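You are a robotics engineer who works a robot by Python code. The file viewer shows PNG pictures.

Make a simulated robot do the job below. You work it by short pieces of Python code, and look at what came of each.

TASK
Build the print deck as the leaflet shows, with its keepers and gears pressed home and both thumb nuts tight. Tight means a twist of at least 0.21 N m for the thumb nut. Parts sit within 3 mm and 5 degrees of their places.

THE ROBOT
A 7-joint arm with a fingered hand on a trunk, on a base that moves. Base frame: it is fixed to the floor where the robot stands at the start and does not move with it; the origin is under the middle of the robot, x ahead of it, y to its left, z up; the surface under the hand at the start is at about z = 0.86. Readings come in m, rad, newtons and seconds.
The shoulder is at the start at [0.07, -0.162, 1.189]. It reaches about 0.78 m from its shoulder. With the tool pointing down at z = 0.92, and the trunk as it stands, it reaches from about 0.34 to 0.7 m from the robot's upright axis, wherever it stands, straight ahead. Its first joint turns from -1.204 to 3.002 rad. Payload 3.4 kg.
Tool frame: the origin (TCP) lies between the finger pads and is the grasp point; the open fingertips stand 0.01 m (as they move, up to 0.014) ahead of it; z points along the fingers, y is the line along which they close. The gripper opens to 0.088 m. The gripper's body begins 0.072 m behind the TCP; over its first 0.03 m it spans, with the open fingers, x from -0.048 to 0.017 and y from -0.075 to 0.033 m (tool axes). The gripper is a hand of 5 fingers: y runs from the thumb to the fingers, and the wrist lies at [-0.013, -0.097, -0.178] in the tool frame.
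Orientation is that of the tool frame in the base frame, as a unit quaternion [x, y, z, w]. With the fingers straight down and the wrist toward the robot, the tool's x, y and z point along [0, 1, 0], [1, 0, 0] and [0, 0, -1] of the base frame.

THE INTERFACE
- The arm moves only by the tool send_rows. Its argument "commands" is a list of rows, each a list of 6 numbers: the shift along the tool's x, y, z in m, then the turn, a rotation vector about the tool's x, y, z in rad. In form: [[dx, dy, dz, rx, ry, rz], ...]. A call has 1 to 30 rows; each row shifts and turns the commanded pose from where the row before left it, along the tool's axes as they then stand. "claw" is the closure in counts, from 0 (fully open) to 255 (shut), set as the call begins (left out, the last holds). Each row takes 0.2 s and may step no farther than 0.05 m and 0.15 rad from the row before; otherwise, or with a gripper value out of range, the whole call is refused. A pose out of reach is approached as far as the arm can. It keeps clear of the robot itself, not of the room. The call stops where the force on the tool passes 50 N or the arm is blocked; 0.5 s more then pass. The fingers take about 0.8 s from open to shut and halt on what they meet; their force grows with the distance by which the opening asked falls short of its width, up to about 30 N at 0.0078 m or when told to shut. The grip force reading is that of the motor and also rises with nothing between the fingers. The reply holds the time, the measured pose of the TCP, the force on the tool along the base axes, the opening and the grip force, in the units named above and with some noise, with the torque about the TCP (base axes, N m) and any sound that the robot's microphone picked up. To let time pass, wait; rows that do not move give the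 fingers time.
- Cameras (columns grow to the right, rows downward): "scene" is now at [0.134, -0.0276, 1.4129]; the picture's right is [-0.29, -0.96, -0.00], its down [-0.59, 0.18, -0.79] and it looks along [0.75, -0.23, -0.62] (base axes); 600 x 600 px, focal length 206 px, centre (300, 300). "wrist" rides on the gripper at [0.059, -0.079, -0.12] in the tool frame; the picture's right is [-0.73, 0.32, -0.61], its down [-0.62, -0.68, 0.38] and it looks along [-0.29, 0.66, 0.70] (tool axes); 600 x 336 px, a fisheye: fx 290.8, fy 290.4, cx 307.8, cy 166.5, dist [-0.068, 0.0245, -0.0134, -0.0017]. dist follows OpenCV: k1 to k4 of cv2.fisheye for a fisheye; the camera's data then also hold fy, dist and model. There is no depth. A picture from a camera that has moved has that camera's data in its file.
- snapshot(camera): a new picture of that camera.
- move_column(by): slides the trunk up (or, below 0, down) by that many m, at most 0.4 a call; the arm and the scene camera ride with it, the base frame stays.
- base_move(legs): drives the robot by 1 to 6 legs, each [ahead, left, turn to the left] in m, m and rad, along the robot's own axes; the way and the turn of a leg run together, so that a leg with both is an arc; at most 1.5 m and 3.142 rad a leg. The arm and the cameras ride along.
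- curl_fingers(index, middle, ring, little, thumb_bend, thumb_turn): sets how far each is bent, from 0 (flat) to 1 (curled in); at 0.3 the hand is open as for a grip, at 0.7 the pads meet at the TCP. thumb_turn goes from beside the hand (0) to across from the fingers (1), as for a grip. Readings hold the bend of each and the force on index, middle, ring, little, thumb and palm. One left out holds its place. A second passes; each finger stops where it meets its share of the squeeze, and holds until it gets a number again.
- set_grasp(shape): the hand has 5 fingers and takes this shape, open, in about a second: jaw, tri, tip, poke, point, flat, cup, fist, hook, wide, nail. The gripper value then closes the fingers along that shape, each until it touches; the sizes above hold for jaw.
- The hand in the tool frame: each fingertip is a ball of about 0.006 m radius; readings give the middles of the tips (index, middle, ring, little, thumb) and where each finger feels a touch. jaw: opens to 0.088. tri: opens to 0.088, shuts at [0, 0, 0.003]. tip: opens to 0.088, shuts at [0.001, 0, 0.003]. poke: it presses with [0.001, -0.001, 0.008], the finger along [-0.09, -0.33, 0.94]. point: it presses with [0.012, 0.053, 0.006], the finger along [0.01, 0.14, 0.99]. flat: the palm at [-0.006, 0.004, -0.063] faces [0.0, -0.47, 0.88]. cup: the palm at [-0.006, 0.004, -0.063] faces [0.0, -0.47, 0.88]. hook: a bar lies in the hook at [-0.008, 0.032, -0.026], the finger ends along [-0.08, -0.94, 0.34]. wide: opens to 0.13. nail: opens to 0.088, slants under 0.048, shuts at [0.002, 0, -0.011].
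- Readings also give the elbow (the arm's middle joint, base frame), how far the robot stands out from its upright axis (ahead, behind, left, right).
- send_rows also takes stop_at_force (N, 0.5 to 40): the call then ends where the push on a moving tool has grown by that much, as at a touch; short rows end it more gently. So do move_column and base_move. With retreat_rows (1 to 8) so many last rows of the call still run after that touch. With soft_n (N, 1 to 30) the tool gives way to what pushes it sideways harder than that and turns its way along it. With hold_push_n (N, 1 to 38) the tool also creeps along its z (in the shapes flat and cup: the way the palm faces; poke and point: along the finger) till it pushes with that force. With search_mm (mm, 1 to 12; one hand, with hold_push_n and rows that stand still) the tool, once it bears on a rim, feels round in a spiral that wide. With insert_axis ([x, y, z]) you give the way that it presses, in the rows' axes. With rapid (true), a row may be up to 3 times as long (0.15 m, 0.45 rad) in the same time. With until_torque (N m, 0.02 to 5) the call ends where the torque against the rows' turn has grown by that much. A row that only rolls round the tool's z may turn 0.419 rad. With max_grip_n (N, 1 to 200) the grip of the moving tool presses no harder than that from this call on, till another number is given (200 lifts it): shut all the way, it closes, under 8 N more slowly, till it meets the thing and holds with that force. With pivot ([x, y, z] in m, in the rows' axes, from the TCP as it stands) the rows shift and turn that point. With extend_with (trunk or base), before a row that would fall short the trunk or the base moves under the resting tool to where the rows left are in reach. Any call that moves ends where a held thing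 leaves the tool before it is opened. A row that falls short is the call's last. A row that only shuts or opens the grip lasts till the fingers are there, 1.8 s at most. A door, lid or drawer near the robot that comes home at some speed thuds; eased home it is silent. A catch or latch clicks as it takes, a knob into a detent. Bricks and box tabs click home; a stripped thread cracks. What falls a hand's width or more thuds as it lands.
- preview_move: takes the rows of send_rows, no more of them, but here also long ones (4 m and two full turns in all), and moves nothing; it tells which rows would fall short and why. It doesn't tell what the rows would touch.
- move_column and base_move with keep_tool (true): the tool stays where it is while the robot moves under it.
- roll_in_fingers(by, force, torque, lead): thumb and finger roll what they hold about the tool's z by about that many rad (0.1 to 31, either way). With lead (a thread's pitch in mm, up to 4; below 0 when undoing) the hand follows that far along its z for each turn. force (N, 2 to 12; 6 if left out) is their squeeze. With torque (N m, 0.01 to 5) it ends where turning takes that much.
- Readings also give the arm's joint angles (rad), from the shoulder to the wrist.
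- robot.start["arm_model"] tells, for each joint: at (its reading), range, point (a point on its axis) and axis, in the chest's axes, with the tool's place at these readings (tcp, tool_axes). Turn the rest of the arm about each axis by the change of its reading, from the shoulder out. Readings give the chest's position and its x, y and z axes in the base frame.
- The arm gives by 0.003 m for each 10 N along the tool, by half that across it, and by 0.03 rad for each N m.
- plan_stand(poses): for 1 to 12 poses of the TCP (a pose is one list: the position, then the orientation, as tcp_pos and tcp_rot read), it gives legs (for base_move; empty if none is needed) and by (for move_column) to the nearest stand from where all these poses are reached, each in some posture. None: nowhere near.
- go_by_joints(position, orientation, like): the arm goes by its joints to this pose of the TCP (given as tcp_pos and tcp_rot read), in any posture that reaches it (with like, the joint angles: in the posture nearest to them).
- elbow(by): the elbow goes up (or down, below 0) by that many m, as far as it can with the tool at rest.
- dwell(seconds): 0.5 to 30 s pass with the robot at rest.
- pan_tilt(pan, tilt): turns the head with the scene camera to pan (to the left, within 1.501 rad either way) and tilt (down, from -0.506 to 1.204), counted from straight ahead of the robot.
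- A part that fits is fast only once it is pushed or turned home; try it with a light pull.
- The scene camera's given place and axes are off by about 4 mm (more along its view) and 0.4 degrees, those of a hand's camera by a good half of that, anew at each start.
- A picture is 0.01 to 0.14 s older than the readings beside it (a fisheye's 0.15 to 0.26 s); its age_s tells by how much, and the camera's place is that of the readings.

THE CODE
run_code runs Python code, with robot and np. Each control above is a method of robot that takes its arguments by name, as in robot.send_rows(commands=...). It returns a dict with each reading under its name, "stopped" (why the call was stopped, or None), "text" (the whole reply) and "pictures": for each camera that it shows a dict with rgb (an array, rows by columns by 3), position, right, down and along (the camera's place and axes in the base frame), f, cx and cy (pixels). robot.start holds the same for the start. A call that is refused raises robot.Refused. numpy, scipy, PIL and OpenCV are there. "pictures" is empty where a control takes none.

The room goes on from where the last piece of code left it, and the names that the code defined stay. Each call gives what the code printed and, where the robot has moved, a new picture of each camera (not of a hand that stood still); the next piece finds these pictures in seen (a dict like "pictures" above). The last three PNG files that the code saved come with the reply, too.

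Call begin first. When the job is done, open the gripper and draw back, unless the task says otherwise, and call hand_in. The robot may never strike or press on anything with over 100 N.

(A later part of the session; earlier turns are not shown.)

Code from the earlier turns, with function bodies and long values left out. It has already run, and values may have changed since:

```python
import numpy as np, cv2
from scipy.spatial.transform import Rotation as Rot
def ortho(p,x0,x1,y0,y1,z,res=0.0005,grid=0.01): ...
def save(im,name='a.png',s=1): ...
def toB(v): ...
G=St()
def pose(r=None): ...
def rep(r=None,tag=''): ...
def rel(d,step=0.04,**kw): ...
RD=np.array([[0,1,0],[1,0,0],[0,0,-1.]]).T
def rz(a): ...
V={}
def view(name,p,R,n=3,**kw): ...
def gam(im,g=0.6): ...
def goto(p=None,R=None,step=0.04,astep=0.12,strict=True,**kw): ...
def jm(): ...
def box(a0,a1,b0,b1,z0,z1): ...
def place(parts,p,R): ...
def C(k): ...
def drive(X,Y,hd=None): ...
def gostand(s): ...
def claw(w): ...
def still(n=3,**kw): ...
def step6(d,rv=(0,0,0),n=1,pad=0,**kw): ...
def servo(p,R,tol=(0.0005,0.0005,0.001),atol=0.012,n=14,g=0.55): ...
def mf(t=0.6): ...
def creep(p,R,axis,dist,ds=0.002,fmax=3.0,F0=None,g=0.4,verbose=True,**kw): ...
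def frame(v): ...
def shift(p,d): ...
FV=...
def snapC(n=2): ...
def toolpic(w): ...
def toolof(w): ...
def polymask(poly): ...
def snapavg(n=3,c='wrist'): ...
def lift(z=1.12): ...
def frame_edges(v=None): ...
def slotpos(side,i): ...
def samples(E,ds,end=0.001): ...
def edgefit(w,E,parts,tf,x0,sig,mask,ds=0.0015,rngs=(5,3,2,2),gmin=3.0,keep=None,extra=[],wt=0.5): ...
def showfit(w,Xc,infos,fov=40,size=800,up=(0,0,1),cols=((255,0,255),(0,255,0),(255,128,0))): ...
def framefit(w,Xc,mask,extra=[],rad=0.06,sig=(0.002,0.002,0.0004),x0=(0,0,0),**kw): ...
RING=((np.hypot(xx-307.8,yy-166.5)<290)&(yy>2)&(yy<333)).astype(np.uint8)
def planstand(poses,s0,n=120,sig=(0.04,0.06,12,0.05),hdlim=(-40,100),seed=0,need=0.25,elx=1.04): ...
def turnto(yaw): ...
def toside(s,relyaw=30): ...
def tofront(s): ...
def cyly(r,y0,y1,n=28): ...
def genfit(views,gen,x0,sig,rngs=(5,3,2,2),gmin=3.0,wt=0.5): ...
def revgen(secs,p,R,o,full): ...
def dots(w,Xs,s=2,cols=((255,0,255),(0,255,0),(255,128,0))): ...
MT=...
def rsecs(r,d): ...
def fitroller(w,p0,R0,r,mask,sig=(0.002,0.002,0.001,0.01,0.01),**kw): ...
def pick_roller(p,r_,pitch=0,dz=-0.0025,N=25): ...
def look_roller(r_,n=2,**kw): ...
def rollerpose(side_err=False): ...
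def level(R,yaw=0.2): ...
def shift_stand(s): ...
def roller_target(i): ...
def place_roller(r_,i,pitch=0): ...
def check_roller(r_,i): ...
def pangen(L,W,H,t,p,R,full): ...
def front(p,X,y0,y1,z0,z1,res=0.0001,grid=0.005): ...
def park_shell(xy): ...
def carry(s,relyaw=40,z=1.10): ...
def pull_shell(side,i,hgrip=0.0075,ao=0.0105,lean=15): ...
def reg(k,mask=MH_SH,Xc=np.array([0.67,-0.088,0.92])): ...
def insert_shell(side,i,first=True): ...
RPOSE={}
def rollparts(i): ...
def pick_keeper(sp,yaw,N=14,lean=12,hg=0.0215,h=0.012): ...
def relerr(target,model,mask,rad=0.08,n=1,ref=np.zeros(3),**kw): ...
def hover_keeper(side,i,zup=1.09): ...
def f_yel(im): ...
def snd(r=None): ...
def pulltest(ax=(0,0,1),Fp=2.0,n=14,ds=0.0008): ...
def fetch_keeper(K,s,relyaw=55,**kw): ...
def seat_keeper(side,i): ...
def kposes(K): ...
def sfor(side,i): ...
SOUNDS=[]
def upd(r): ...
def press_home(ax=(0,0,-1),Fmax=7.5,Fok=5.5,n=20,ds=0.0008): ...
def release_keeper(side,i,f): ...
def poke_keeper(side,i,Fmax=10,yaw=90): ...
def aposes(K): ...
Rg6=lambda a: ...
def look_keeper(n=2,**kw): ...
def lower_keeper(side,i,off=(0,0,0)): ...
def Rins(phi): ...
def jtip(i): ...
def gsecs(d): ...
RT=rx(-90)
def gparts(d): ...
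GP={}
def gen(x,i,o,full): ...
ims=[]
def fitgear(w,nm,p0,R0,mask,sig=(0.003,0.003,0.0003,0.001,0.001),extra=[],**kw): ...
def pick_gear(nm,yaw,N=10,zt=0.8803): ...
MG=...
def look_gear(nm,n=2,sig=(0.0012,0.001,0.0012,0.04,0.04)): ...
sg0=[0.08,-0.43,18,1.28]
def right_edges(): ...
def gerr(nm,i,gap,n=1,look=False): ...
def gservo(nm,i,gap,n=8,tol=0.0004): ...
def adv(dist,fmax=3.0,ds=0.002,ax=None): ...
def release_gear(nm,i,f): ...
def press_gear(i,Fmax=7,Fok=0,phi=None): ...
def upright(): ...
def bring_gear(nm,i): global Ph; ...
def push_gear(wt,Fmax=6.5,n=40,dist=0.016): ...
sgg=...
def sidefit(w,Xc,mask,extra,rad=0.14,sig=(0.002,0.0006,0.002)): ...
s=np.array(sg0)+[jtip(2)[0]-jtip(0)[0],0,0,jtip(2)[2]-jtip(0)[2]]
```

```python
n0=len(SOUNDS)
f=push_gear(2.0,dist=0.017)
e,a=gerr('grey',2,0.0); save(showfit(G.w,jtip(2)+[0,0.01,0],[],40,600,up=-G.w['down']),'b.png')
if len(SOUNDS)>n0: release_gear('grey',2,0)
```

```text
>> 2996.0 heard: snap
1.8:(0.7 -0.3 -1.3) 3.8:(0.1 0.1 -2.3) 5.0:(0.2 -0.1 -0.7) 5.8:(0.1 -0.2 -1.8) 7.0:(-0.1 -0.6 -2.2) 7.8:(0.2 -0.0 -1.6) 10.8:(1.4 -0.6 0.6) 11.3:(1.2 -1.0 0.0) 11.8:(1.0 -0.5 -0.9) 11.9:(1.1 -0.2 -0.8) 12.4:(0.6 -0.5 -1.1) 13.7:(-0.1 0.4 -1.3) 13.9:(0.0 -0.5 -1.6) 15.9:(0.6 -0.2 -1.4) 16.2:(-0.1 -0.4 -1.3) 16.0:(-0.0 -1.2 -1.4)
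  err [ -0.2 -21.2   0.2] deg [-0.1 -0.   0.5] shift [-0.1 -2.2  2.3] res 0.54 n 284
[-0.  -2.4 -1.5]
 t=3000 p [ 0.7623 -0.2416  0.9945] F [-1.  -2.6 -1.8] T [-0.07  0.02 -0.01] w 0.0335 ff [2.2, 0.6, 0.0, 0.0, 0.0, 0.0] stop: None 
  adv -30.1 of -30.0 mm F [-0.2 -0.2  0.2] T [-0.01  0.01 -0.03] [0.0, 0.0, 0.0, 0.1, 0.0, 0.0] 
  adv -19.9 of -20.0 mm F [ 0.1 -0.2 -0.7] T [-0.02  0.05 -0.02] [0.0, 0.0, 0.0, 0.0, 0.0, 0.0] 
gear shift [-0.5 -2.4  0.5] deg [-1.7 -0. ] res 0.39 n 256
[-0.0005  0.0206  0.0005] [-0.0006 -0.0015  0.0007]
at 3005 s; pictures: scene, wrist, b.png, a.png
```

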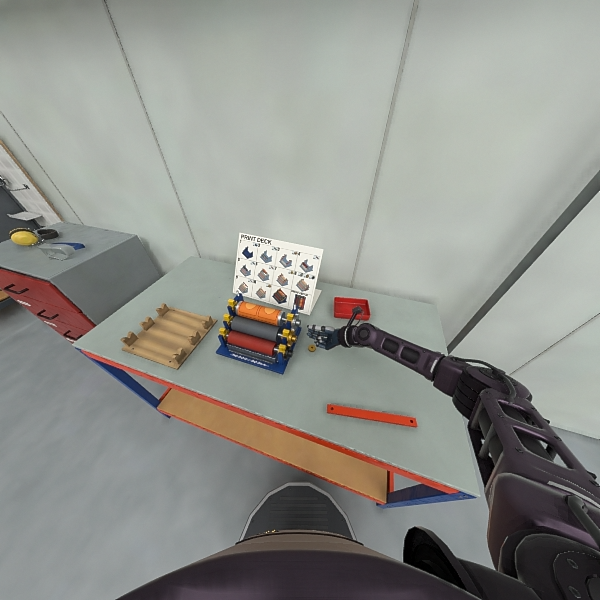

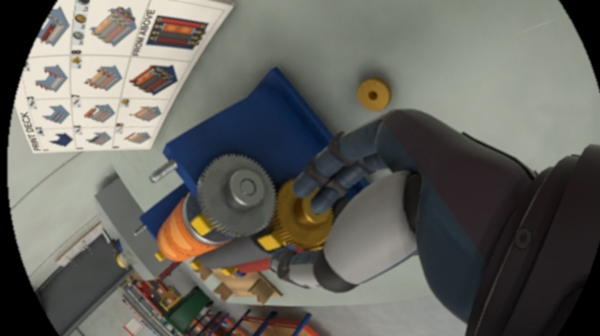

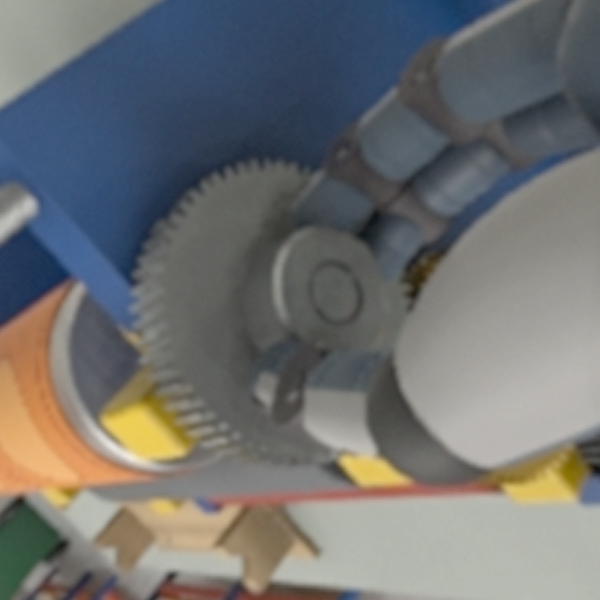

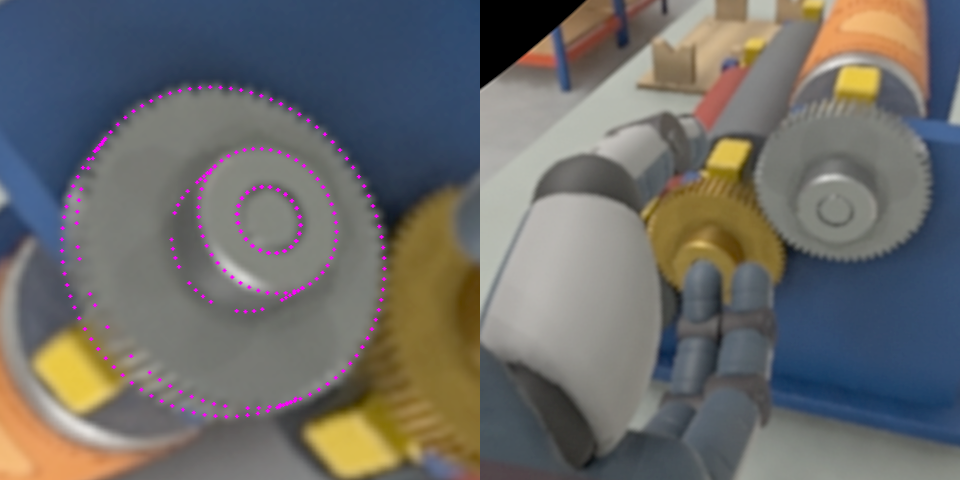

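```python
upright(); upd(robot.set_grasp(shape='tip')); still(3,claw=claw(0.03))
gostand([0.17,-0.02,0,1.38])
view('t1',[0.75,-0.283,1.07],RD); jm()
view('t2',[0.80,-0.283,1.085],RD); jm()
w=C('t1'); dx,inf=framefit(w,slotpos('R',1),MT,extra=G.placed+sum(G.gears.values(),[]),rad=0.15,sig=(0.0015,0.0015,0.0006)); w=shift(w,-dx); print(w['position'])
save(showfit(w,[0.725,-0.215,0.97],[],48,900,up=(1,0,0)),'a.png')
for i,nm in enumerate(('black','brass','grey')):
    p,R=fitgear(w,nm,jtip(i)+[0,0.022,0],rz(0.2),MT,sig=(0.0004,0.003,0.0004,0.03,0.03),extra=[P for j,v in G.gears.items() if j!=i for P in v]); print(nm,np.round((p-jtip(i))*1000,1))
```

```text
q [ 1.237  0.941 -1.354  1.815  1.321 -0.927  0.082] margin 0.49 stand [ 0.171 -0.431 17.647  1.35 ]
q [ 1.098  0.951 -1.326  1.56   0.86  -0.916  0.778] margin 0.5 stand [ 0.167 -0.022  0.229  1.38 ]
q [ 1.199  0.81  -1.339  1.293  0.972 -0.909  0.62 ] margin 0.5 stand [ 0.167 -0.022  0.229  1.38 ]
frame shift [-0.45 -0.85  0.26] sd [0.14 0.07 0.4 ] res 0.61 n 370
[ 0.6729 -0.222   1.1857]
gear shift [ 0.2 -0.3 -0.1] deg [ 0.1 -0. ] res 0.24 n 135
black [ 0.2 21.7 -0.1]
gear shift [-0.2  0.   0.1] deg [ 0.6 -0.2] res 0.34 n 165
brass [-0.2 22.   0.1]
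gear shift [-0.2  0.4  0.2] deg [ 0.8 -0.1] res 0.41 n 184
grey [-0.2 22.4  0.2]
at 3025 s; pictures: scene, wrist, a.png
```

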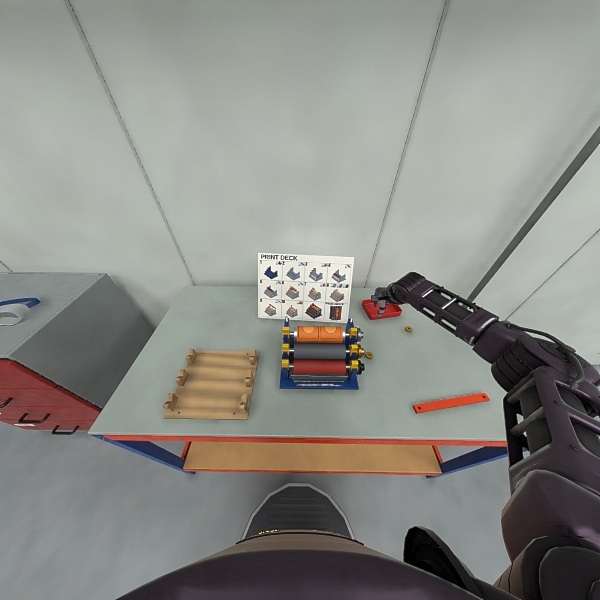

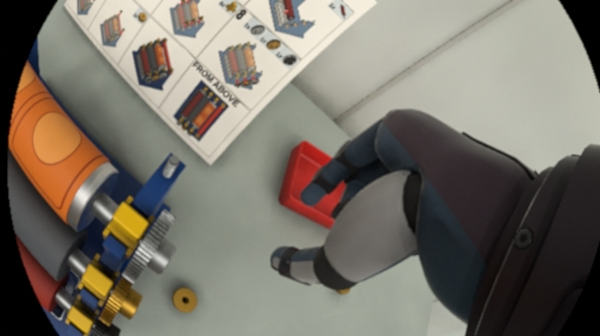

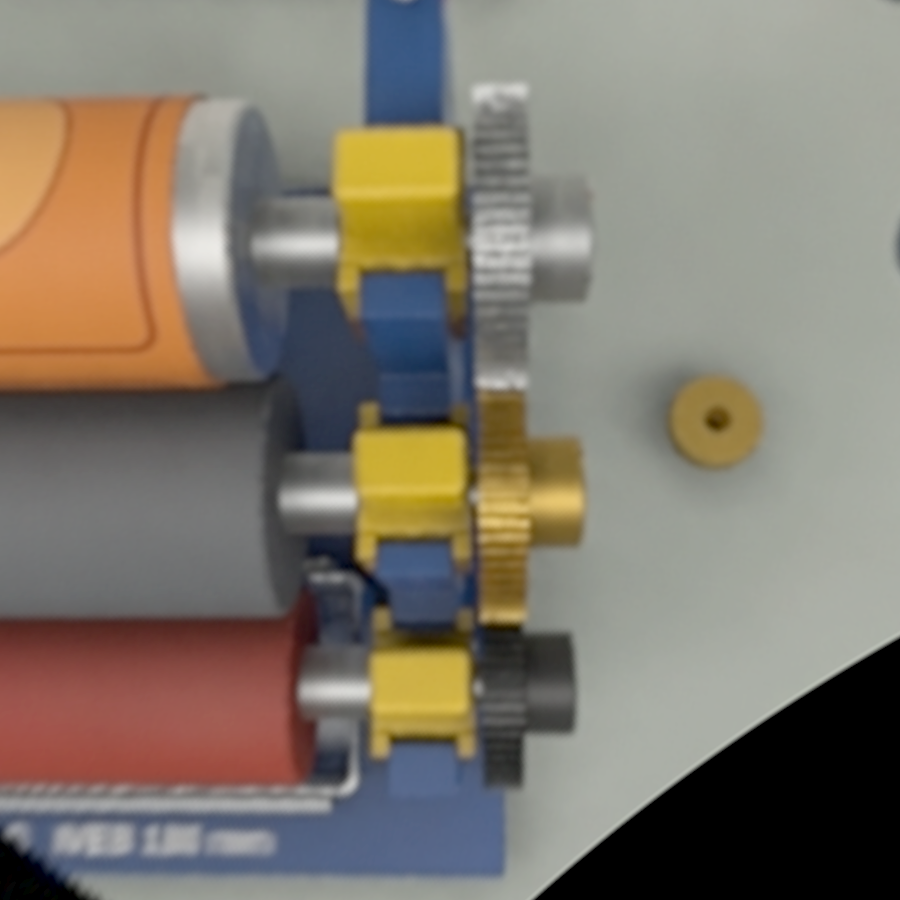

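```python
view('u1',[0.80,-0.235,1.085],rz(0)@RD)
view('u2',[0.82,-0.235,1.085],rz(75)@RD); jm()
goto([0.75,-0.15,1.12],rz(40)@RD); drive(0.17,0.20)
view('u3',[0.80,0.005,1.085],rz(0)@RD)
view('u4',[0.82,0.005,1.085],rz(75)@RD); jm()
STUD={}; ims=[]
def ssecs(r,h): return [(-h,0,r,16,20)]
for sd,ks in (('R',('u1','u2','t2')),('L',('u3','u4'))):
    S=slotpos(sd,2); ws=[]
    for k in ks:
        w=C(k); dx,inf=framefit(w,S+[0.03,0,0],MT,extra=G.placed+sum(G.gears.values(),[]),rad=0.09,sig=(0.0015,0.0015,0.0006)); ws.append(shift(w,-dx))
    def gen(x,i,o,full): return revgen(ssecs(x[2],x[3]),np.r_[x[:2],S[2]],RT,o,full)
    x,inf=genfit([(w,MT,[]) for w in ws],gen,[0.806,S[1],0.004,0.03],[0.004,0.001,0.001,0.005],rngs=(7,5,3,2,2)); print(sd,np.round(x*1000,1),inf['res'],np.round(S*1000,1))
    STUD[sd]=np.r_[x[:2],S[2]]
    for w,Xs in list(zip(ws,inf['Xs']))[:2]: ims.append(showfit(w,np.r_[x[:2],1.022],[Xs],20,360))
save(np.hstack(ims),'a.png')
```

```text
!! short [-0.0034 -0.0012 -0.0007] 0.215 ['out of reach, approached as far as the arm can: row 10 (row 10: the arm is stretched; short by 0.003 m and 0.105 rad)'] [1.339, 0.307, -1.066, 0.11, 1.772, -1.271, -1.461]
Traceback (most recent call last):
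  File "code196", line 2, in <module>
    view('u2',[0.82,-0.235,1.085],rz(75)@RD); jm()
    ~~~~^^^^^^^^^^^^^^^^^^^^^^^^^^^^^^^^^^^^
  File "code11", line 7, in view
    r=goto(p,R,**kw); V[name]=snapavg(n); V[name]['tp'],V[name]['tR']=pose(); return r
Short
at 3028 s; pictures: scene, wrist
```

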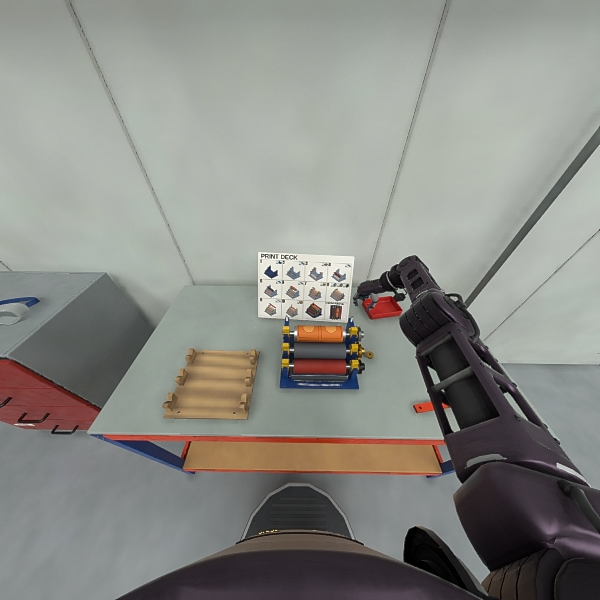

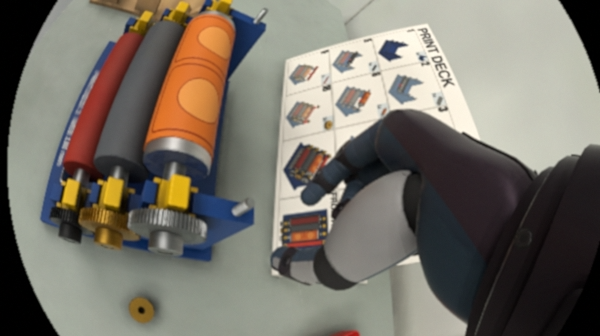

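```python
V['u2']=snapavg(3)
goto([0.72,-0.18,1.12],rz(25)@RD); jm(); drive(0.18,0.15,8)
view('u3',[0.80,0.005,1.085],rz(5)@RD); jm()
goto([0.73,0.03,1.12],rz(40)@RD); drive(0.185,-0.08,25)
view('u4',[0.81,0.005,1.085],rz(70)@RD); jm()
STUD={}; ims=[]
def ssecs(r,h): return [(-h,0,r,16,20)]
for sd,ks in (('R',('u1','u2','t2')),('L',('u3','u4'))):
    S=slotpos(sd,2); ws=[]
    for k in ks:
        w=C(k); dx,inf=framefit(w,S+[0.03,0,0],MT,extra=G.placed+sum(G.gears.values(),[]),rad=0.09,sig=(0.0015,0.0015,0.0006)); ws.append(shift(w,-dx))
    def gen(x,i,o,full): return revgen(ssecs(x[2],x[3]),np.r_[x[:2],S[2]],RT,o,full)
    x,inf=genfit([(w,MT,[]) for w in ws],gen,[0.809,S[1],0.004,0.025],[0.004,0.001,0.001,0.005],rngs=(7,5,3,2,2)); print(sd,np.round(x*1000,1),inf['res'],np.round(S*1000,1))
    STUD[sd]=np.r_[x[:2],S[2]]
    for w,Xs in list(zip(ws,inf['Xs']))[:2]: ims.append(showfit(w,np.r_[x[:2],1.022],[Xs],20,360))
save(np.hstack(ims),'a.png')
```

```text
q [ 1.218  0.911 -1.351  1.778  1.04  -0.974  0.517] margin 0.44 stand [ 0.167 -0.022  0.229  1.377]
q [ 1.143  0.843 -1.314  1.56   0.799 -1.049  0.897] margin 0.36 stand [0.18  0.146 8.136 1.377]
q [ 1.196  0.77  -1.309  1.251  1.576 -0.878 -0.431] margin 0.54 stand [ 0.186 -0.077 25.21   1.377]
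frame shift [-1.5  -0.63  0.86] sd [0.14 0.1  0.47] res 0.42 n 236
frame shift [ 0.92 -1.08  1.43] sd [0.14 0.15 0.4 ] res 0.42 n 221
frame shift [0.7  1.12 0.71] sd [0.15 0.09 0.51] res 0.68 n 237
R [ 811.8 -207.3    3.5   23.5] 0.3473700831667677 [ 763.1 -207.1 1010.2]
frame shift [0.16 1.26 0.92] sd [0.16 0.1  0.47] res 0.42 n 235
frame shift [ 0.6  -0.77  1.44] sd [0.1  0.15 0.38] res 0.28 n 251
L [811.1  31.9   3.7  23.1] 0.32520065747072935 [ 762.5   31.8 1010.2]
at 3041 s; pictures: scene, wrist, a.png
```

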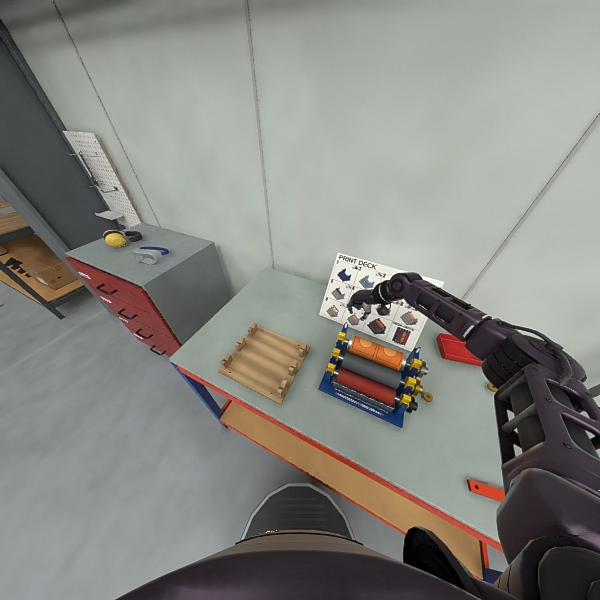

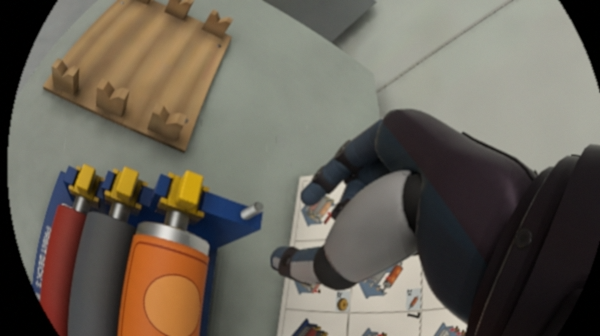

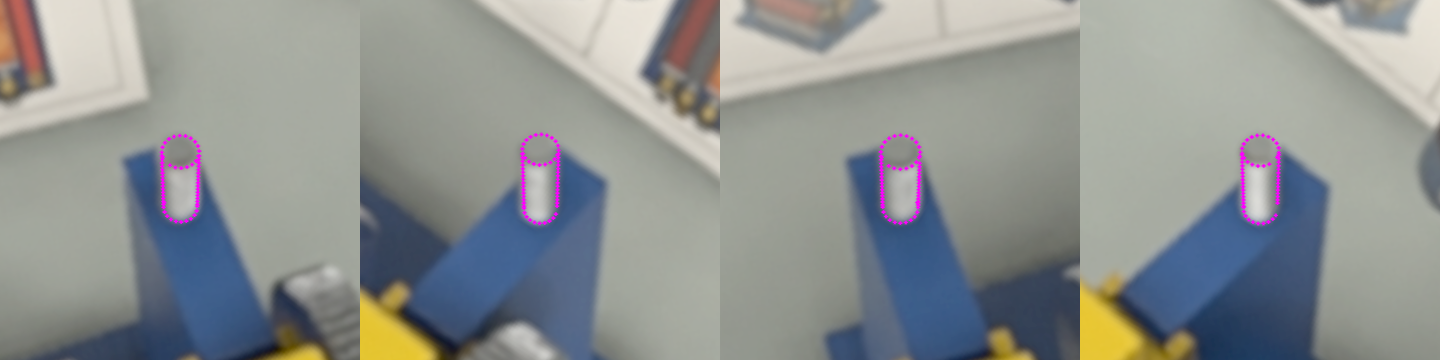

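```python
BC=np.array([0.579,-0.537])
sbar=planstand([(np.r_[BC,0.87],rz(9.3)@RD),(np.r_[BC,1.03],rz(9.3)@RD)],[0.03,-0.25,-8,1.28],n=60)
upd(robot.set_grasp(shape='jaw')); still(3,claw=claw(0.036))
carry(sbar,relyaw=15)
view('b1',np.r_[BC+[0.0,0.0],0.99],rz(9.3)@RD); jm()
view('b2',np.r_[BC+[-0.02,0.10],0.93],rz(9.3)@RD); jm()
view('b3',np.r_[BC+[0.02,-0.15],0.93],rz(9.3)@RD); jm()
view('b4',np.r_[BC+[0.0,0.0],0.90],rz(9.3)@RD); jm()
save(np.vstack([np.hstack([gam(V[k]['rgb'],0.8) for k in ks]) for ks in (('b1','b2'),('b3','b4'))]),'a.png')
save(ortho(C('b1'),0.53,0.63,-0.69,-0.385,0.868,res=0.00025,grid=0.01),'b.png')
```

```text
stand [  0.011  -0.206 -12.627   1.29 ] margin 0.62 elbowX 0.24
q [ 1.731  0.997 -1.824  2.075  1.047 -1.012  0.998] margin 0.4 stand [  0.01   -0.205 -12.204   1.293]
q [ 1.456  0.73  -1.833  1.267  1.407 -0.593  0.286] margin 0.59 stand [  0.01   -0.205 -12.204   1.292]
q [ 1.335  0.599 -1.854  1.421  0.892 -0.618  0.86 ] margin 0.62 stand [  0.01   -0.205 -12.204   1.292]
!! short [-0.0079  0.0365 -0.001 ] 0.005 ['out of reach, approached as far as the arm can: row 7 (row 7: the arm is stretched; short by 0.037 m and 0.0 rad)'] [1.21, 0.424, -1.414, 0.183, 2.044, -0.775, -0.934]
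Traceback (most recent call last):
  File "code198", line 7, in <module>
    view('b3',np.r_[BC+[0.02,-0.15],0.93],rz(9.3)@RD); jm()
    ~~~~^^^^^^^^^^^^^^^^^^^^^^^^^^^^^^^^^^^^^^^^^^^^^
  File "code11", line 7, in view
    r=goto(p,R,**kw); V[name]=snapavg(n); V[name]['tp'],V[name]['tR']=pose(); return r
Short
at 3058 s; pictures: scene, wrist
```

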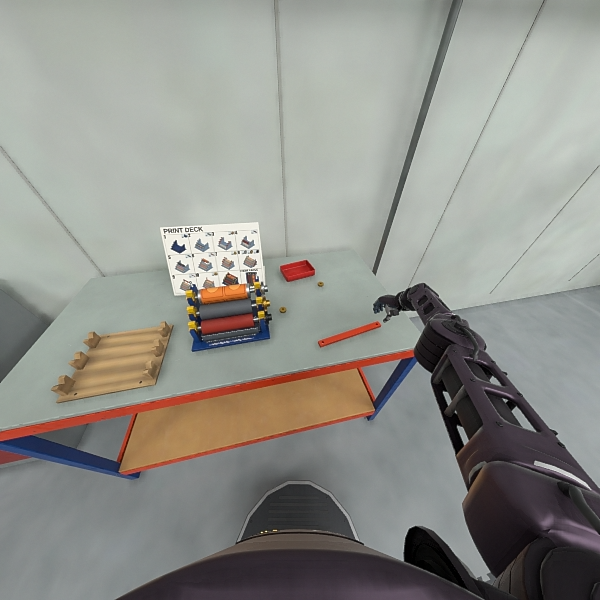

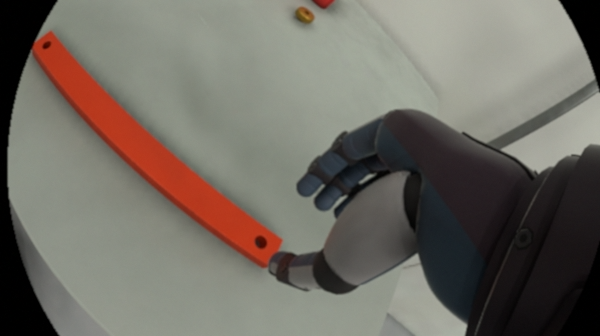

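```python
V['b3']=snapavg(3)
goto(np.r_[BC+[-0.01,0.03],0.93],rz(9.3)@RD); jm()
view('b4',np.r_[BC+[0.0,0.0],0.895],rz(9.3)@RD); jm()
save(np.vstack([np.hstack([gam(V[k]['rgb'],0.8) for k in ks]) for ks in (('b1','b2'),('b3','b4'))]),'a.png')
def bar_pts(d):
    L,W,T,S,rh=d; t=np.linspace(0,2*np.pi,25)
    rect=lambda z:np.array([[-W/2,-L/2,z],[W/2,-L/2,z],[W/2,L/2,z],[-W/2,L/2,z],[-W/2,-L/2,z]])
    out=[]
    for z in (0,T):
        r_=rect(z)
        for a,b in zip(r_[:-1],r_[1:]):
            n=50 if abs(a[1]-b[1])>0.05 else 12; s=np.linspace(0,1,n+2)[1:-1]; out.append((a+np.outer(s,b-a),np.tile((b-a)/np.linalg.norm(b-a),(n,1))))
    for s in (1,-1): out.append((np.c_[rh*np.cos(t[:-1]),s*S+rh*np.sin(t[:-1]),np.full(24,T)],np.c_[-np.sin(t[:-1]),np.cos(t[:-1]),np.zeros(24)]))
    return np.vstack([o[0] for o in out]),np.vstack([o[1] for o in out])
def barparts(d): return [box(-d[1]/2,d[1]/2,-d[0]/2,d[0]/2,0,d[2])]
def bargen(d,p,R,full):
    X,T=bar_pts(d); return X@R.T+p,T@R.T,(place(barparts(d),p,R) if full else None)
MJ2=polymask([(290,186),(305,156),(330,134),(382,105),(420,100),(600,130),(600,336),(440,336),(410,262),(345,297),(300,293),(264,275),(265,250),(290,246),(322,246),(328,218),(312,216)])&RING
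ks=('b1','b2','b3','b4'); ws=[C(k) for k in ks]
def gen(x,i,o,full): return bargen(x[:5],np.r_[x[5:7]+x[8+2*i:10+2*i],0.86],rz(x[7]*1000),full)
x,inf=genfit([(w,MJ2,[]) for w in ws],gen,np.r_[0.27,0.022,0.008,0.1195,0.0048,BC,0.0093,np.zeros(8)],np.r_[0.005,0.003,0.002,0.002,0.001,0.004,0.004,0.001,np.full(8,0.0008)],rngs=(9,6,4,3,2,2))
print(np.round(x*1000,1),inf['res']); BD=x[:5]; BP=np.r_[x[5:7],0.86]; BY=x[7]*1000
save(np.vstack([np.hstack([dots(ws[i],[inf['Xs'][i]],s=1.3) for i in ii]) for ii in ((0,1),(2,3))]),'a.png')
```

```text
q [ 1.421  0.656 -1.988  1.281  1.211 -0.445  0.564] margin 0.44 stand [  0.01   -0.205 -12.204   1.29 ]
q [ 1.311  0.606 -1.937  1.025  1.578 -0.38   0.11 ] margin 0.38 stand [  0.01   -0.205 -12.204   1.29 ]
[ 279.5   29.2    0.9  124.7    4.1  582.2 -536.     9.6    0.8   -0.7    1.1   -1.7   -1.     1.1   -0.9    1.3] 0.24072990836112823
at 3063 s; pictures: scene, wrist, a.png
```

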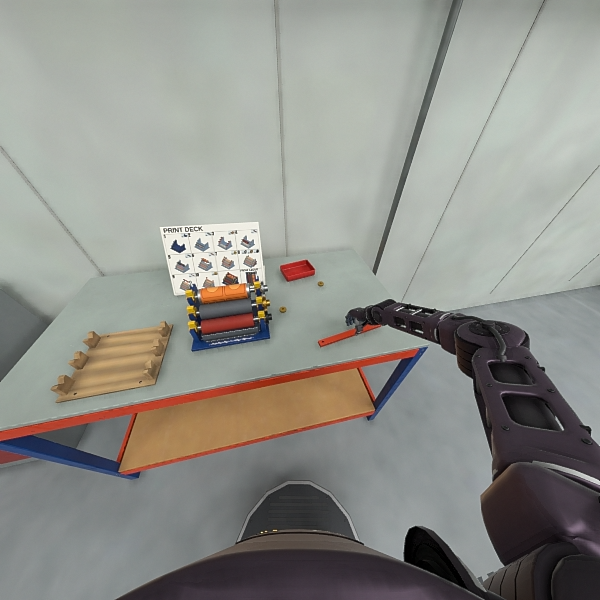

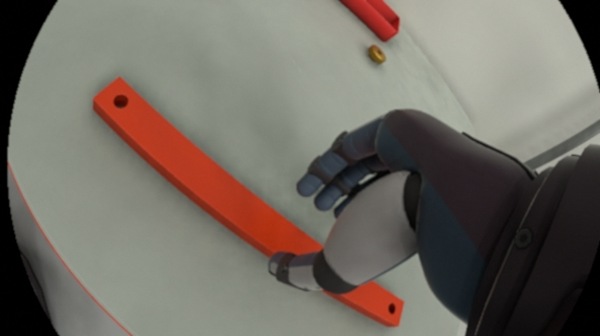

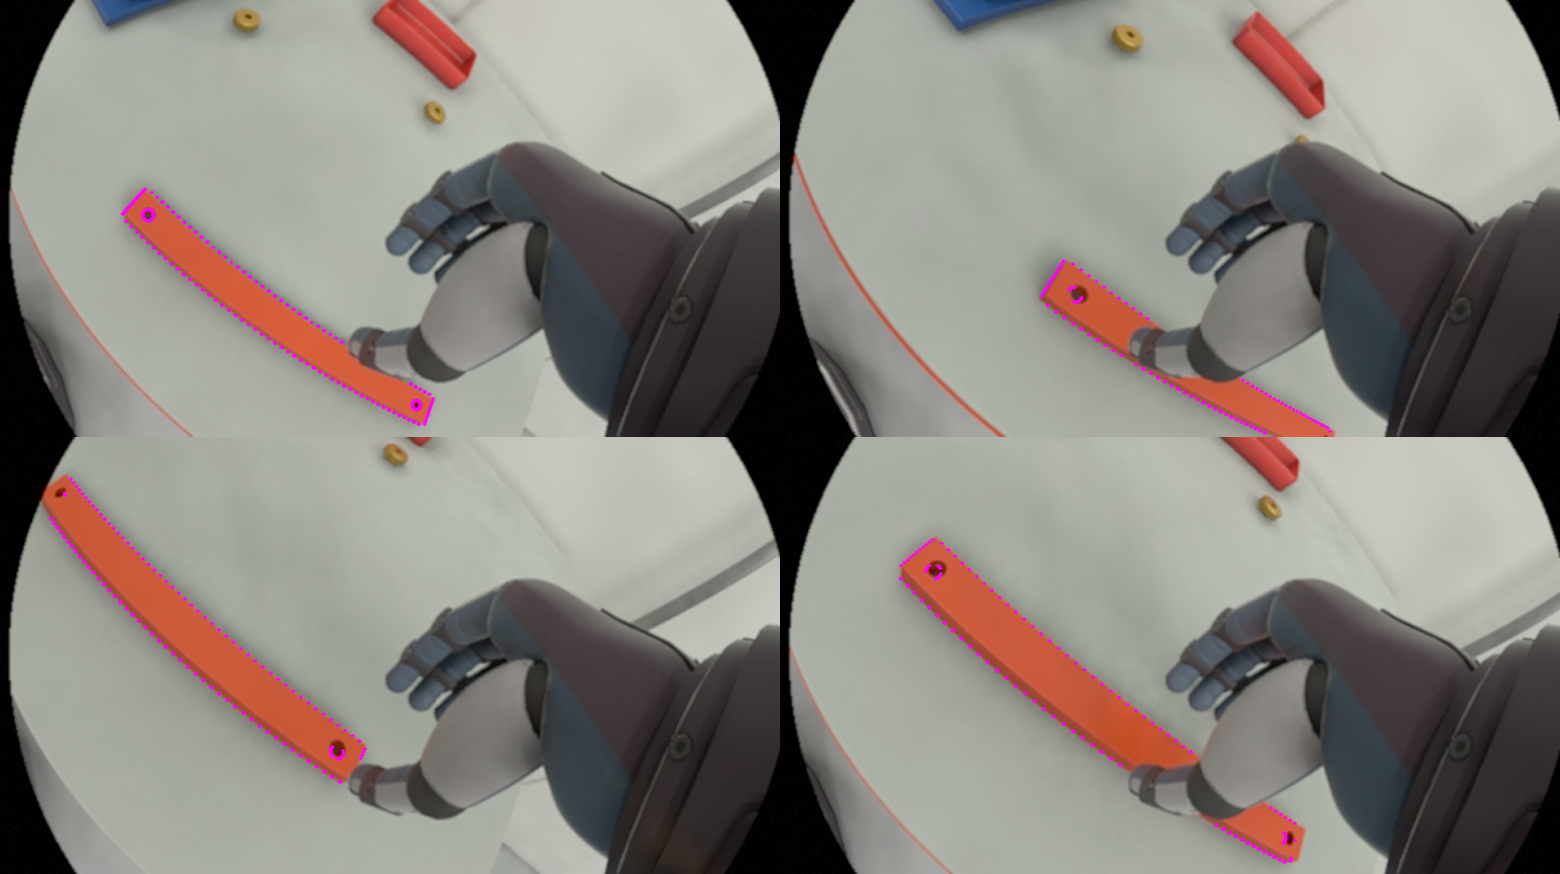

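```python
def bar_pts(d,o):
    L,W,T,S,rh=d; t=np.linspace(0,2*np.pi,25); out=[]
    vis={'x+':o[0]>0.012,'x-':o[0]<-0.012,'y+':o[1]>0.135,'y-':o[1]<-0.135}
    for k,a,b,n in (('x+',[W/2,-L/2],[W/2,L/2],50),('x-',[-W/2,-L/2],[-W/2,L/2],50),('y+',[-W/2,L/2],[W/2,L/2],14),('y-',[-W/2,-L/2],[W/2,-L/2],14)):
        z=0 if vis[k] else T; a=np.r_[a,z]; b=np.r_[b,z]; s=np.linspace(0,1,n+2)[1:-1]; out.append((a+np.outer(s,b-a),np.tile((b-a)/np.linalg.norm(b-a),(n,1))))
    for s in (1,-1): out.append((np.c_[rh*np.cos(t[:-1]),s*S+rh*np.sin(t[:-1]),np.full(24,T)],np.c_[-np.sin(t[:-1]),np.cos(t[:-1]),np.zeros(24)]))
    return np.vstack([o[0] for o in out]),np.vstack([o[1] for o in out])
def bargen(d,p,R,o,full):
    X,T=bar_pts(d,R.T@(o-p)); return X@R.T+p,T@R.T,(place(barparts(d),p,R) if full else None)
def gen(x,i,o,full): return bargen(x[:5],np.r_[x[5:7]+x[8+2*i:10+2*i],0.86],rz(x[7]*1000),o,full)
x,inf=genfit([(w,MJ2,[]) for w in ws],gen,np.r_[0.268,0.023,0.009,0.1195,0.0045,0.5795,-0.5355,0.0096,np.zeros(8)],np.r_[0.005,0.003,0.003,0.0005,0.001,0.004,0.004,0.001,np.full(8,0.0008)],rngs=(7,5,4,3,2,2))
print(np.round(x*1000,1),inf['res']); BD=x[:5]; BP=np.r_[x[5:7],0.86]; BY=x[7]*1000
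save(np.vstack([np.hstack([dots(ws[i],[inf['Xs'][i]],s=1.3) for i in ii]) for ii in ((0,1),(2,3))]),'a.png')
save(np.hstack([showfit(ws[3],BP+rz(BY)@[0,0.12,0.005],[],20,500),showfit(ws[2],BP+rz(BY)@[0,-0.12,0.005],[],18,500)]),'b.png')
```

```text
[ 268.7   23.4   11.1  119.8    4.4  579.3 -534.7    9.6    0.8   -0.2    0.6    1.7   -0.6   -1.1   -0.8   -0.3] 0.10156364915618157
at 3063 s; pictures: a.png, b.png
```

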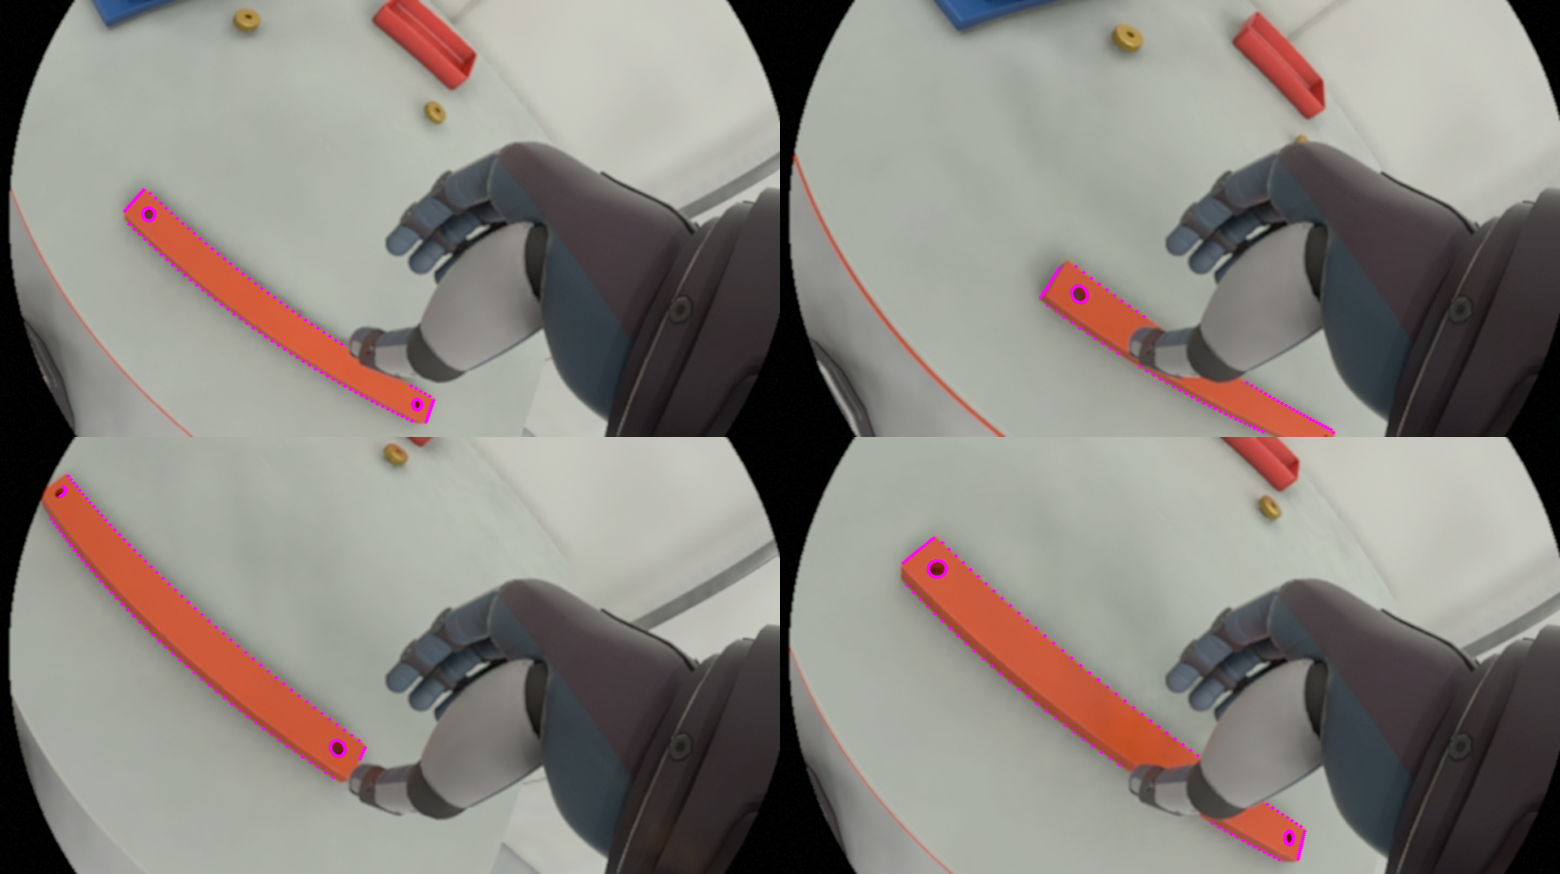

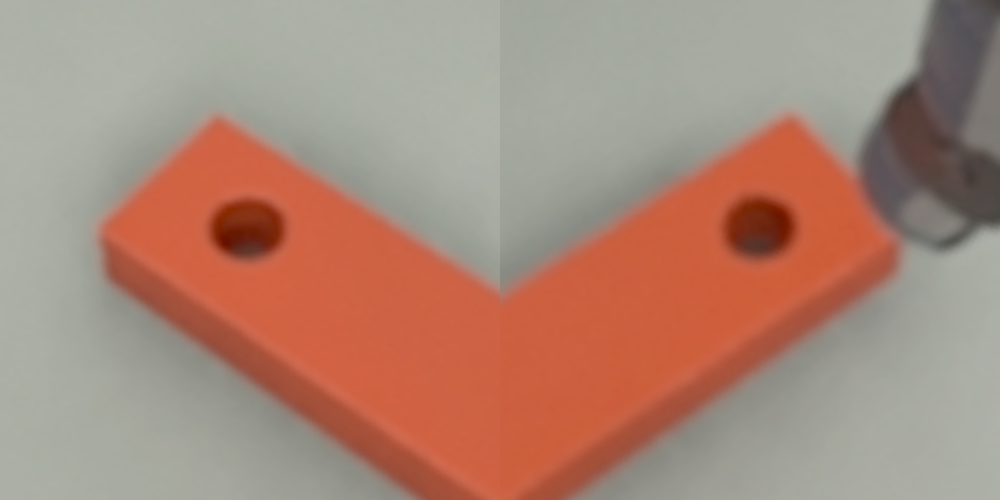

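```python
BD[3]=0.1196
def fitbar(w,p0,R0,mask,sig,extra=[],rngs=(5,3,2,2)):
    def tf(x): return p0+x[:3],R0@Rot.from_rotvec(x[3:]).as_matrix()
    x,inf=genfit([(w,mask,extra)],lambda x,i,o,full:bargen(BD,*tf(x),o,full),np.zeros(6),sig,rngs=rngs)
    G.binf=inf; G.res=inf['res']; return tf(x)
rel([0,0,0.02]); upd(robot.set_grasp(shape='tri')); still(3,claw=claw(0.032))
Rg=rz(BY)@RD
goto(np.r_[BP[:2],0.895],Rg); w=snapC(2); p,R=fitbar(w,BP,rz(BY),MJ2,(0.002,0.002,0.0003,0.0005,0.001,0.01)); print(p,G.res); 
P=np.r_[p[:2],0.8715]-Rg@[0.0004,-0.001,0]
servo(P+[0,0,0.018],Rg,tol=(.001,.001,.002),n=4)
s,F=creep(P+[0,0,0.018],Rg,[0,0,-1],0.014,ds=0.004,fmax=1.5,verbose=1,g=0.3); assert s>0.012
s,F=creep(P+[0,0,0.004],Rg,[0,0,-1],0.009,ds=0.001,fmax=1.0,verbose=2,g=0.3); rep()
step6([0,0,0.0012],pad=2); print(mf(0.5)); rep()
still(8,claw=255,max_grip_n=15); still(2); rep(); print(G.last['fingertips'],G.last['touch'])
tp,tR=pose(); G.hp0=np.array([0.0004,-0.001,tp[2]-0.86]); G.hR0=tR.T@R
assert G.last['gripper_width']<0.025
rel([0,0,0.012],step=0.004); print('weight',mf(1.0)); rep()
def look_bar(n=2,sig=(0.002,0.001,0.001,0.03,0.04,0.03),rngs=(6,4,3,2)):
    w=snapC(n); t=toolpic(w); G.hp,G.hR=fitbar(t,G.hp0,G.hR0,MG,sig,rngs=rngs); G.hp0,G.hR0=G.hp,G.hR
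    print('  bar in hand',np.round(G.hp*1000,1),'axis',np.round(G.hR[:,1],4),'up',np.round(G.hR[:,2],3),'res %.2f n %d'%(G.res,G.binf['n'])); G.im=dots(t,G.binf['Xs']); return w
for k in range(3): look_bar(); upd(robot.dwell(seconds=2))
save(G.im,'a.png')
```

```text
[ 0.5797 -0.5343  0.861 ] 0.09782719819927498
   d [ -0.1   0.3 -14.3] F [0.  0.3 0.6]
   d [ 2.   0.2 -6.4] F [-0.3 -0.3  0.9]
   d [-0.4 -0.5 -4.5] F [ 0.6 -0.5  4.6]
 t=3081 p [ 0.5803 -0.535   0.871 ] F [ 0.6 -0.4  5.4] T [-0.02  0.11  0.  ] w 0.0302 ff [0.0, 0.1, 0.1, 0.0, 4.7, 0.0] stop: None 
[-0.6638 -0.1924  2.14  ]
 t=3083 p [ 0.58   -0.535   0.8708] F [-0.4  0.2  2.3] T [ 0.02 -0.    0.  ] w 0.0318 ff [0.7, 0.0, 0.0, 0.0, 1.6, 0.0] stop: None 
 t=3085 p [ 0.5803 -0.5353  0.8707] F [ 0.1 -1.   2.6] T [ 0.01 -0.03 -0.04] w 0.0183 ff [9.7, 6.7, 0.0, 0.0, 14.5, 0.0] stop: None 
[[0.008, 0.015, 0.0038], [-0.0071, 0.0158, 0.0029], [-0.0207, -0.0051, -0.054], [-0.0309, -0.0049, -0.0586], [-0.0001, -0.0159, 0.002]] [[0.0075, 0.0113, 0.0048], [-0.0077, 0.0101, 0.0024], None, None, [0.0002, -0.013, 0.0017]]
weight [ 0.125  -0.2634 -1.33  ]
 t=3087 p [ 0.5805 -0.5347  0.8806] F [ 0.6 -0.1 -0.8] T [ 0.02 -0.    0.  ] w 0.0183 ff [7.1, 7.0, 0.1, 0.0, 14.1, 0.1] stop: None 
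  bar in hand [-0.4 -0.4  9.2] axis [ 0.9997 -0.0194  0.0148] up [ 0.015  0.011 -1.   ] res 0.15 n 134
  bar in hand [-0.5 -0.5  9.2] axis [ 0.9999 -0.0114  0.0111] up [ 0.011  0.011 -1.   ] res 0.13 n 137
  bar in hand [-0.5 -0.6  9.2] axis [ 0.9999 -0.0117  0.0108] up [ 0.011  0.012 -1.   ] res 0.14 n 137
at 3095 s; pictures: scene, wrist, a.png
```

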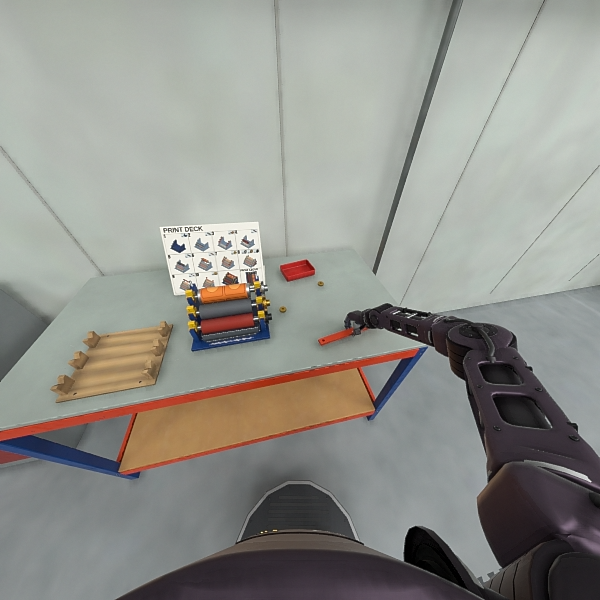

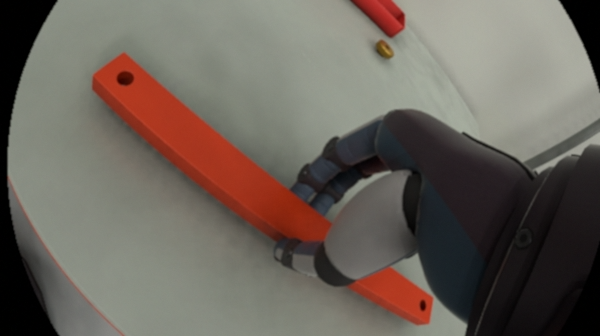

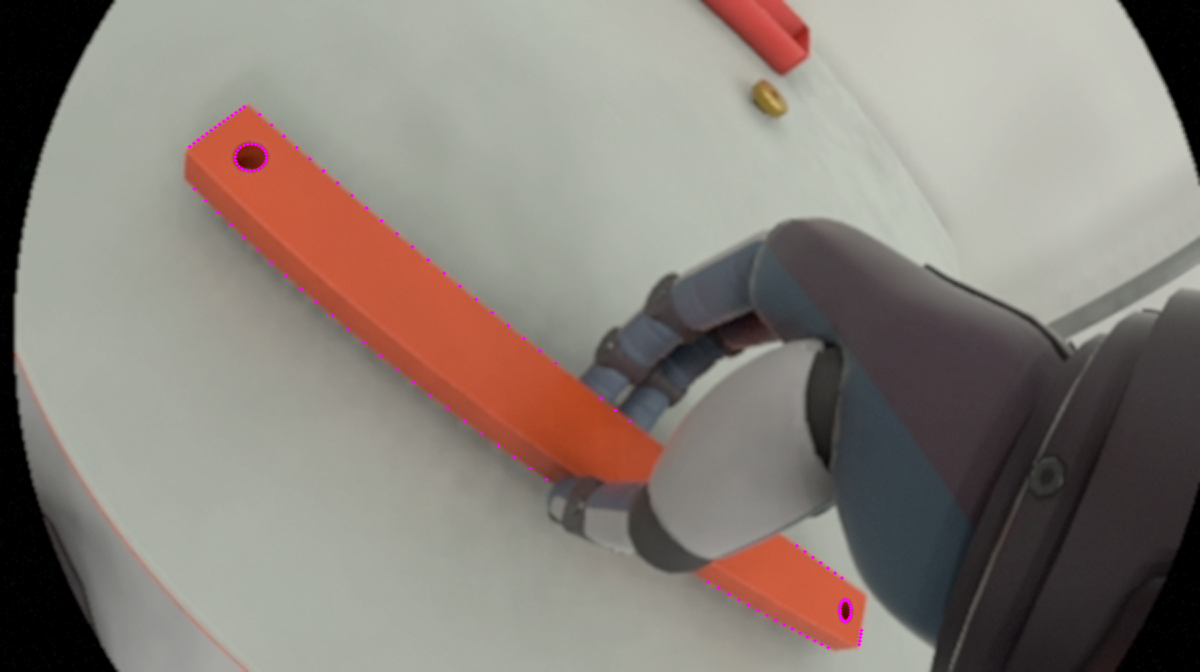

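```python
SM=(STUD['L']+STUD['R'])/2; SYAW=np.degrees(np.arctan2(-(STUD['L']-STUD['R'])[0],(STUD['L']-STUD['R'])[1])); print(SM,SYAW)
sB=planstand([(SM+[0,0,0.01],RD),(SM+[0,0,0.10],RD)],[0.18,0.2,-10,1.40],n=60)
carry(sB,relyaw=-sB[2]); look_bar(1); rep()
RB_=rz(SYAW); R=RB_@G.hR.T
goto(np.r_[SM[:2],max(1.11,pose()[0][2]-0.05)]-R@G.hp*[1,1,0],R,step=0.03); goto(SM+[0,0,0.0233+0.025]-R@G.hp,R,step=0.02); jm()
w=look_bar(2); tp,tR=toolof(w)
def rear_edges():
    E=[]; t=FV[4]/2; xr=FV[16]; zt=FV[11]
    for sd in 'LR':
        S=slotpos(sd,2); y=S[1]
        E.append(np.array([[0.78,y-t,zt],[xr,y-t,zt],[xr,y+t,zt],[0.78,y+t,zt]])); 
        for yy in (y-t,y+t): E.append(np.array([[xr,yy,0.95],[xr,yy,zt]]))
        E+=place([np.array([[-0.0062,-0.0106,0.0148],[-0.0062,0.0106,0.0148],[0.0062,0.0106,0.0148],[0.0062,-0.0106,0.0148],[-0.0062,-0.0106,0.0148]])],S,rz(0.2))
    return samples(E,0.0015)
RE=rear_edges()
def studparts(): return sum([place([cyly(0.0037,-0.0233,0,16)],STUD[sd],RT) for sd in 'LR'],[])
def rearfit(w,mask,extra,sig=(0.002,0.002,0.0005,0.004),keep=None,rngs=(6,4,3,2)):
    base=frame(FV)+[P for P in G.placed if P[:,0].max()>0.75]+studparts()+G.gears[2]
    def gen(x,i,o,full):
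        Xs,Ts=[RE[0]],[RE[1]]
        for sd in 'LR':
            X,T,_=revgen([(-0.0233,0,0.0036,16,16)],STUD[sd],RT,o,False); Xs.append(X); Ts.append(T)
        X=np.vstack(Xs); T=np.vstack(Ts)
        if keep is not None: k=keep(X); X,T=X[k],T[k]
        Rr=Rot.from_rotvec([0,0,x[3]]).as_matrix(); tf=lambda P:(P-SM)@Rr.T+SM+x[:3]
        return tf(X),T,([tf(P) for P in base] if full else None)
    x,inf=genfit([(w,mask,[(P-P.mean(0))*1.0+np.sign(P-P.mean(0))*0.0012+P.mean(0) for P in extra])],gen,np.zeros(4),sig,rngs=rngs); G.inf=inf; return x
def barerr(h,look=True):
    w=look_bar(1,rngs=(3,2,2)) if look else snapC(1); tp,tR=toolof(w); p=tp+tR@G.hp; R=tR@G.hR
    x=rearfit(w,MG,place(barparts(BD),p,R)); G.w=w; G.bp=(p,R); Rr=Rot.from_rotvec([0,0,x[3]]).as_matrix()
    es=[SM+x[:3]+Rr@(STUD[sd]-SM)+[0,0,h]-(p+R@[0,s*BD[3],0]) for sd,s in (('L',1),('R',-1))]
    print('  L',np.round(es[0]*1000,1),'R',np.round(es[1]*1000,1),'roll %.1f'%np.degrees(R[0,2]),'shift',np.round(x*1000,1),'res %.2f n %d'%(G.inf['res'],G.inf['n']))
    return es
es=barerr(0.0233+0.025); save(dots(G.w,[G.inf['Xs'][0]]),'a.png')
```

```text
[ 0.8114 -0.0877  1.0102] 0.16235703627313441
stand [ 0.173  0.228 -5.83   1.397] margin 0.64 elbowX 0.46
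q [ 1.85   0.923 -1.99   2.1    0.983 -1.051  1.272] margin 0.36 stand [ 0.17   0.23  -5.386  1.401]
  bar in hand [-0.8 -0.7  9.4] axis [ 0.9998 -0.0216  0.0015] up [ 0.002  0.011 -1.   ] res 0.19 n 137
 t=3105 p [0.6544 0.0208 1.2041] F [-0.2  0.2 -0.8] T [ 0.03 -0.02  0.01] w 0.0183 ff [7.8, 6.1, 0.0, 0.0, 13.7, 0.1] stop: None 
q [ 1.429  0.6   -1.958  0.942  1.442 -0.499  0.476] margin 0.5 stand [ 0.17   0.23  -5.386  1.402]
  bar in hand [-0.6 -0.6  9.6] axis [ 0.9996 -0.0229  0.0191] up [ 0.019  0.011 -1.   ] res 0.24 n 131
  bar in hand [-0.5 -0.6  9.7] axis [ 0.9996 -0.0225  0.0195] up [ 0.02   0.013 -1.   ] res 0.23 n 130
  L [-1.3 -1.1  2.7] R [-0.4 -1.1 -2.1] roll -0.1 shift [0.1 0.8 0.2 0.4] res 0.27 n 286
at 3110 s; pictures: scene, wrist, a.png
```

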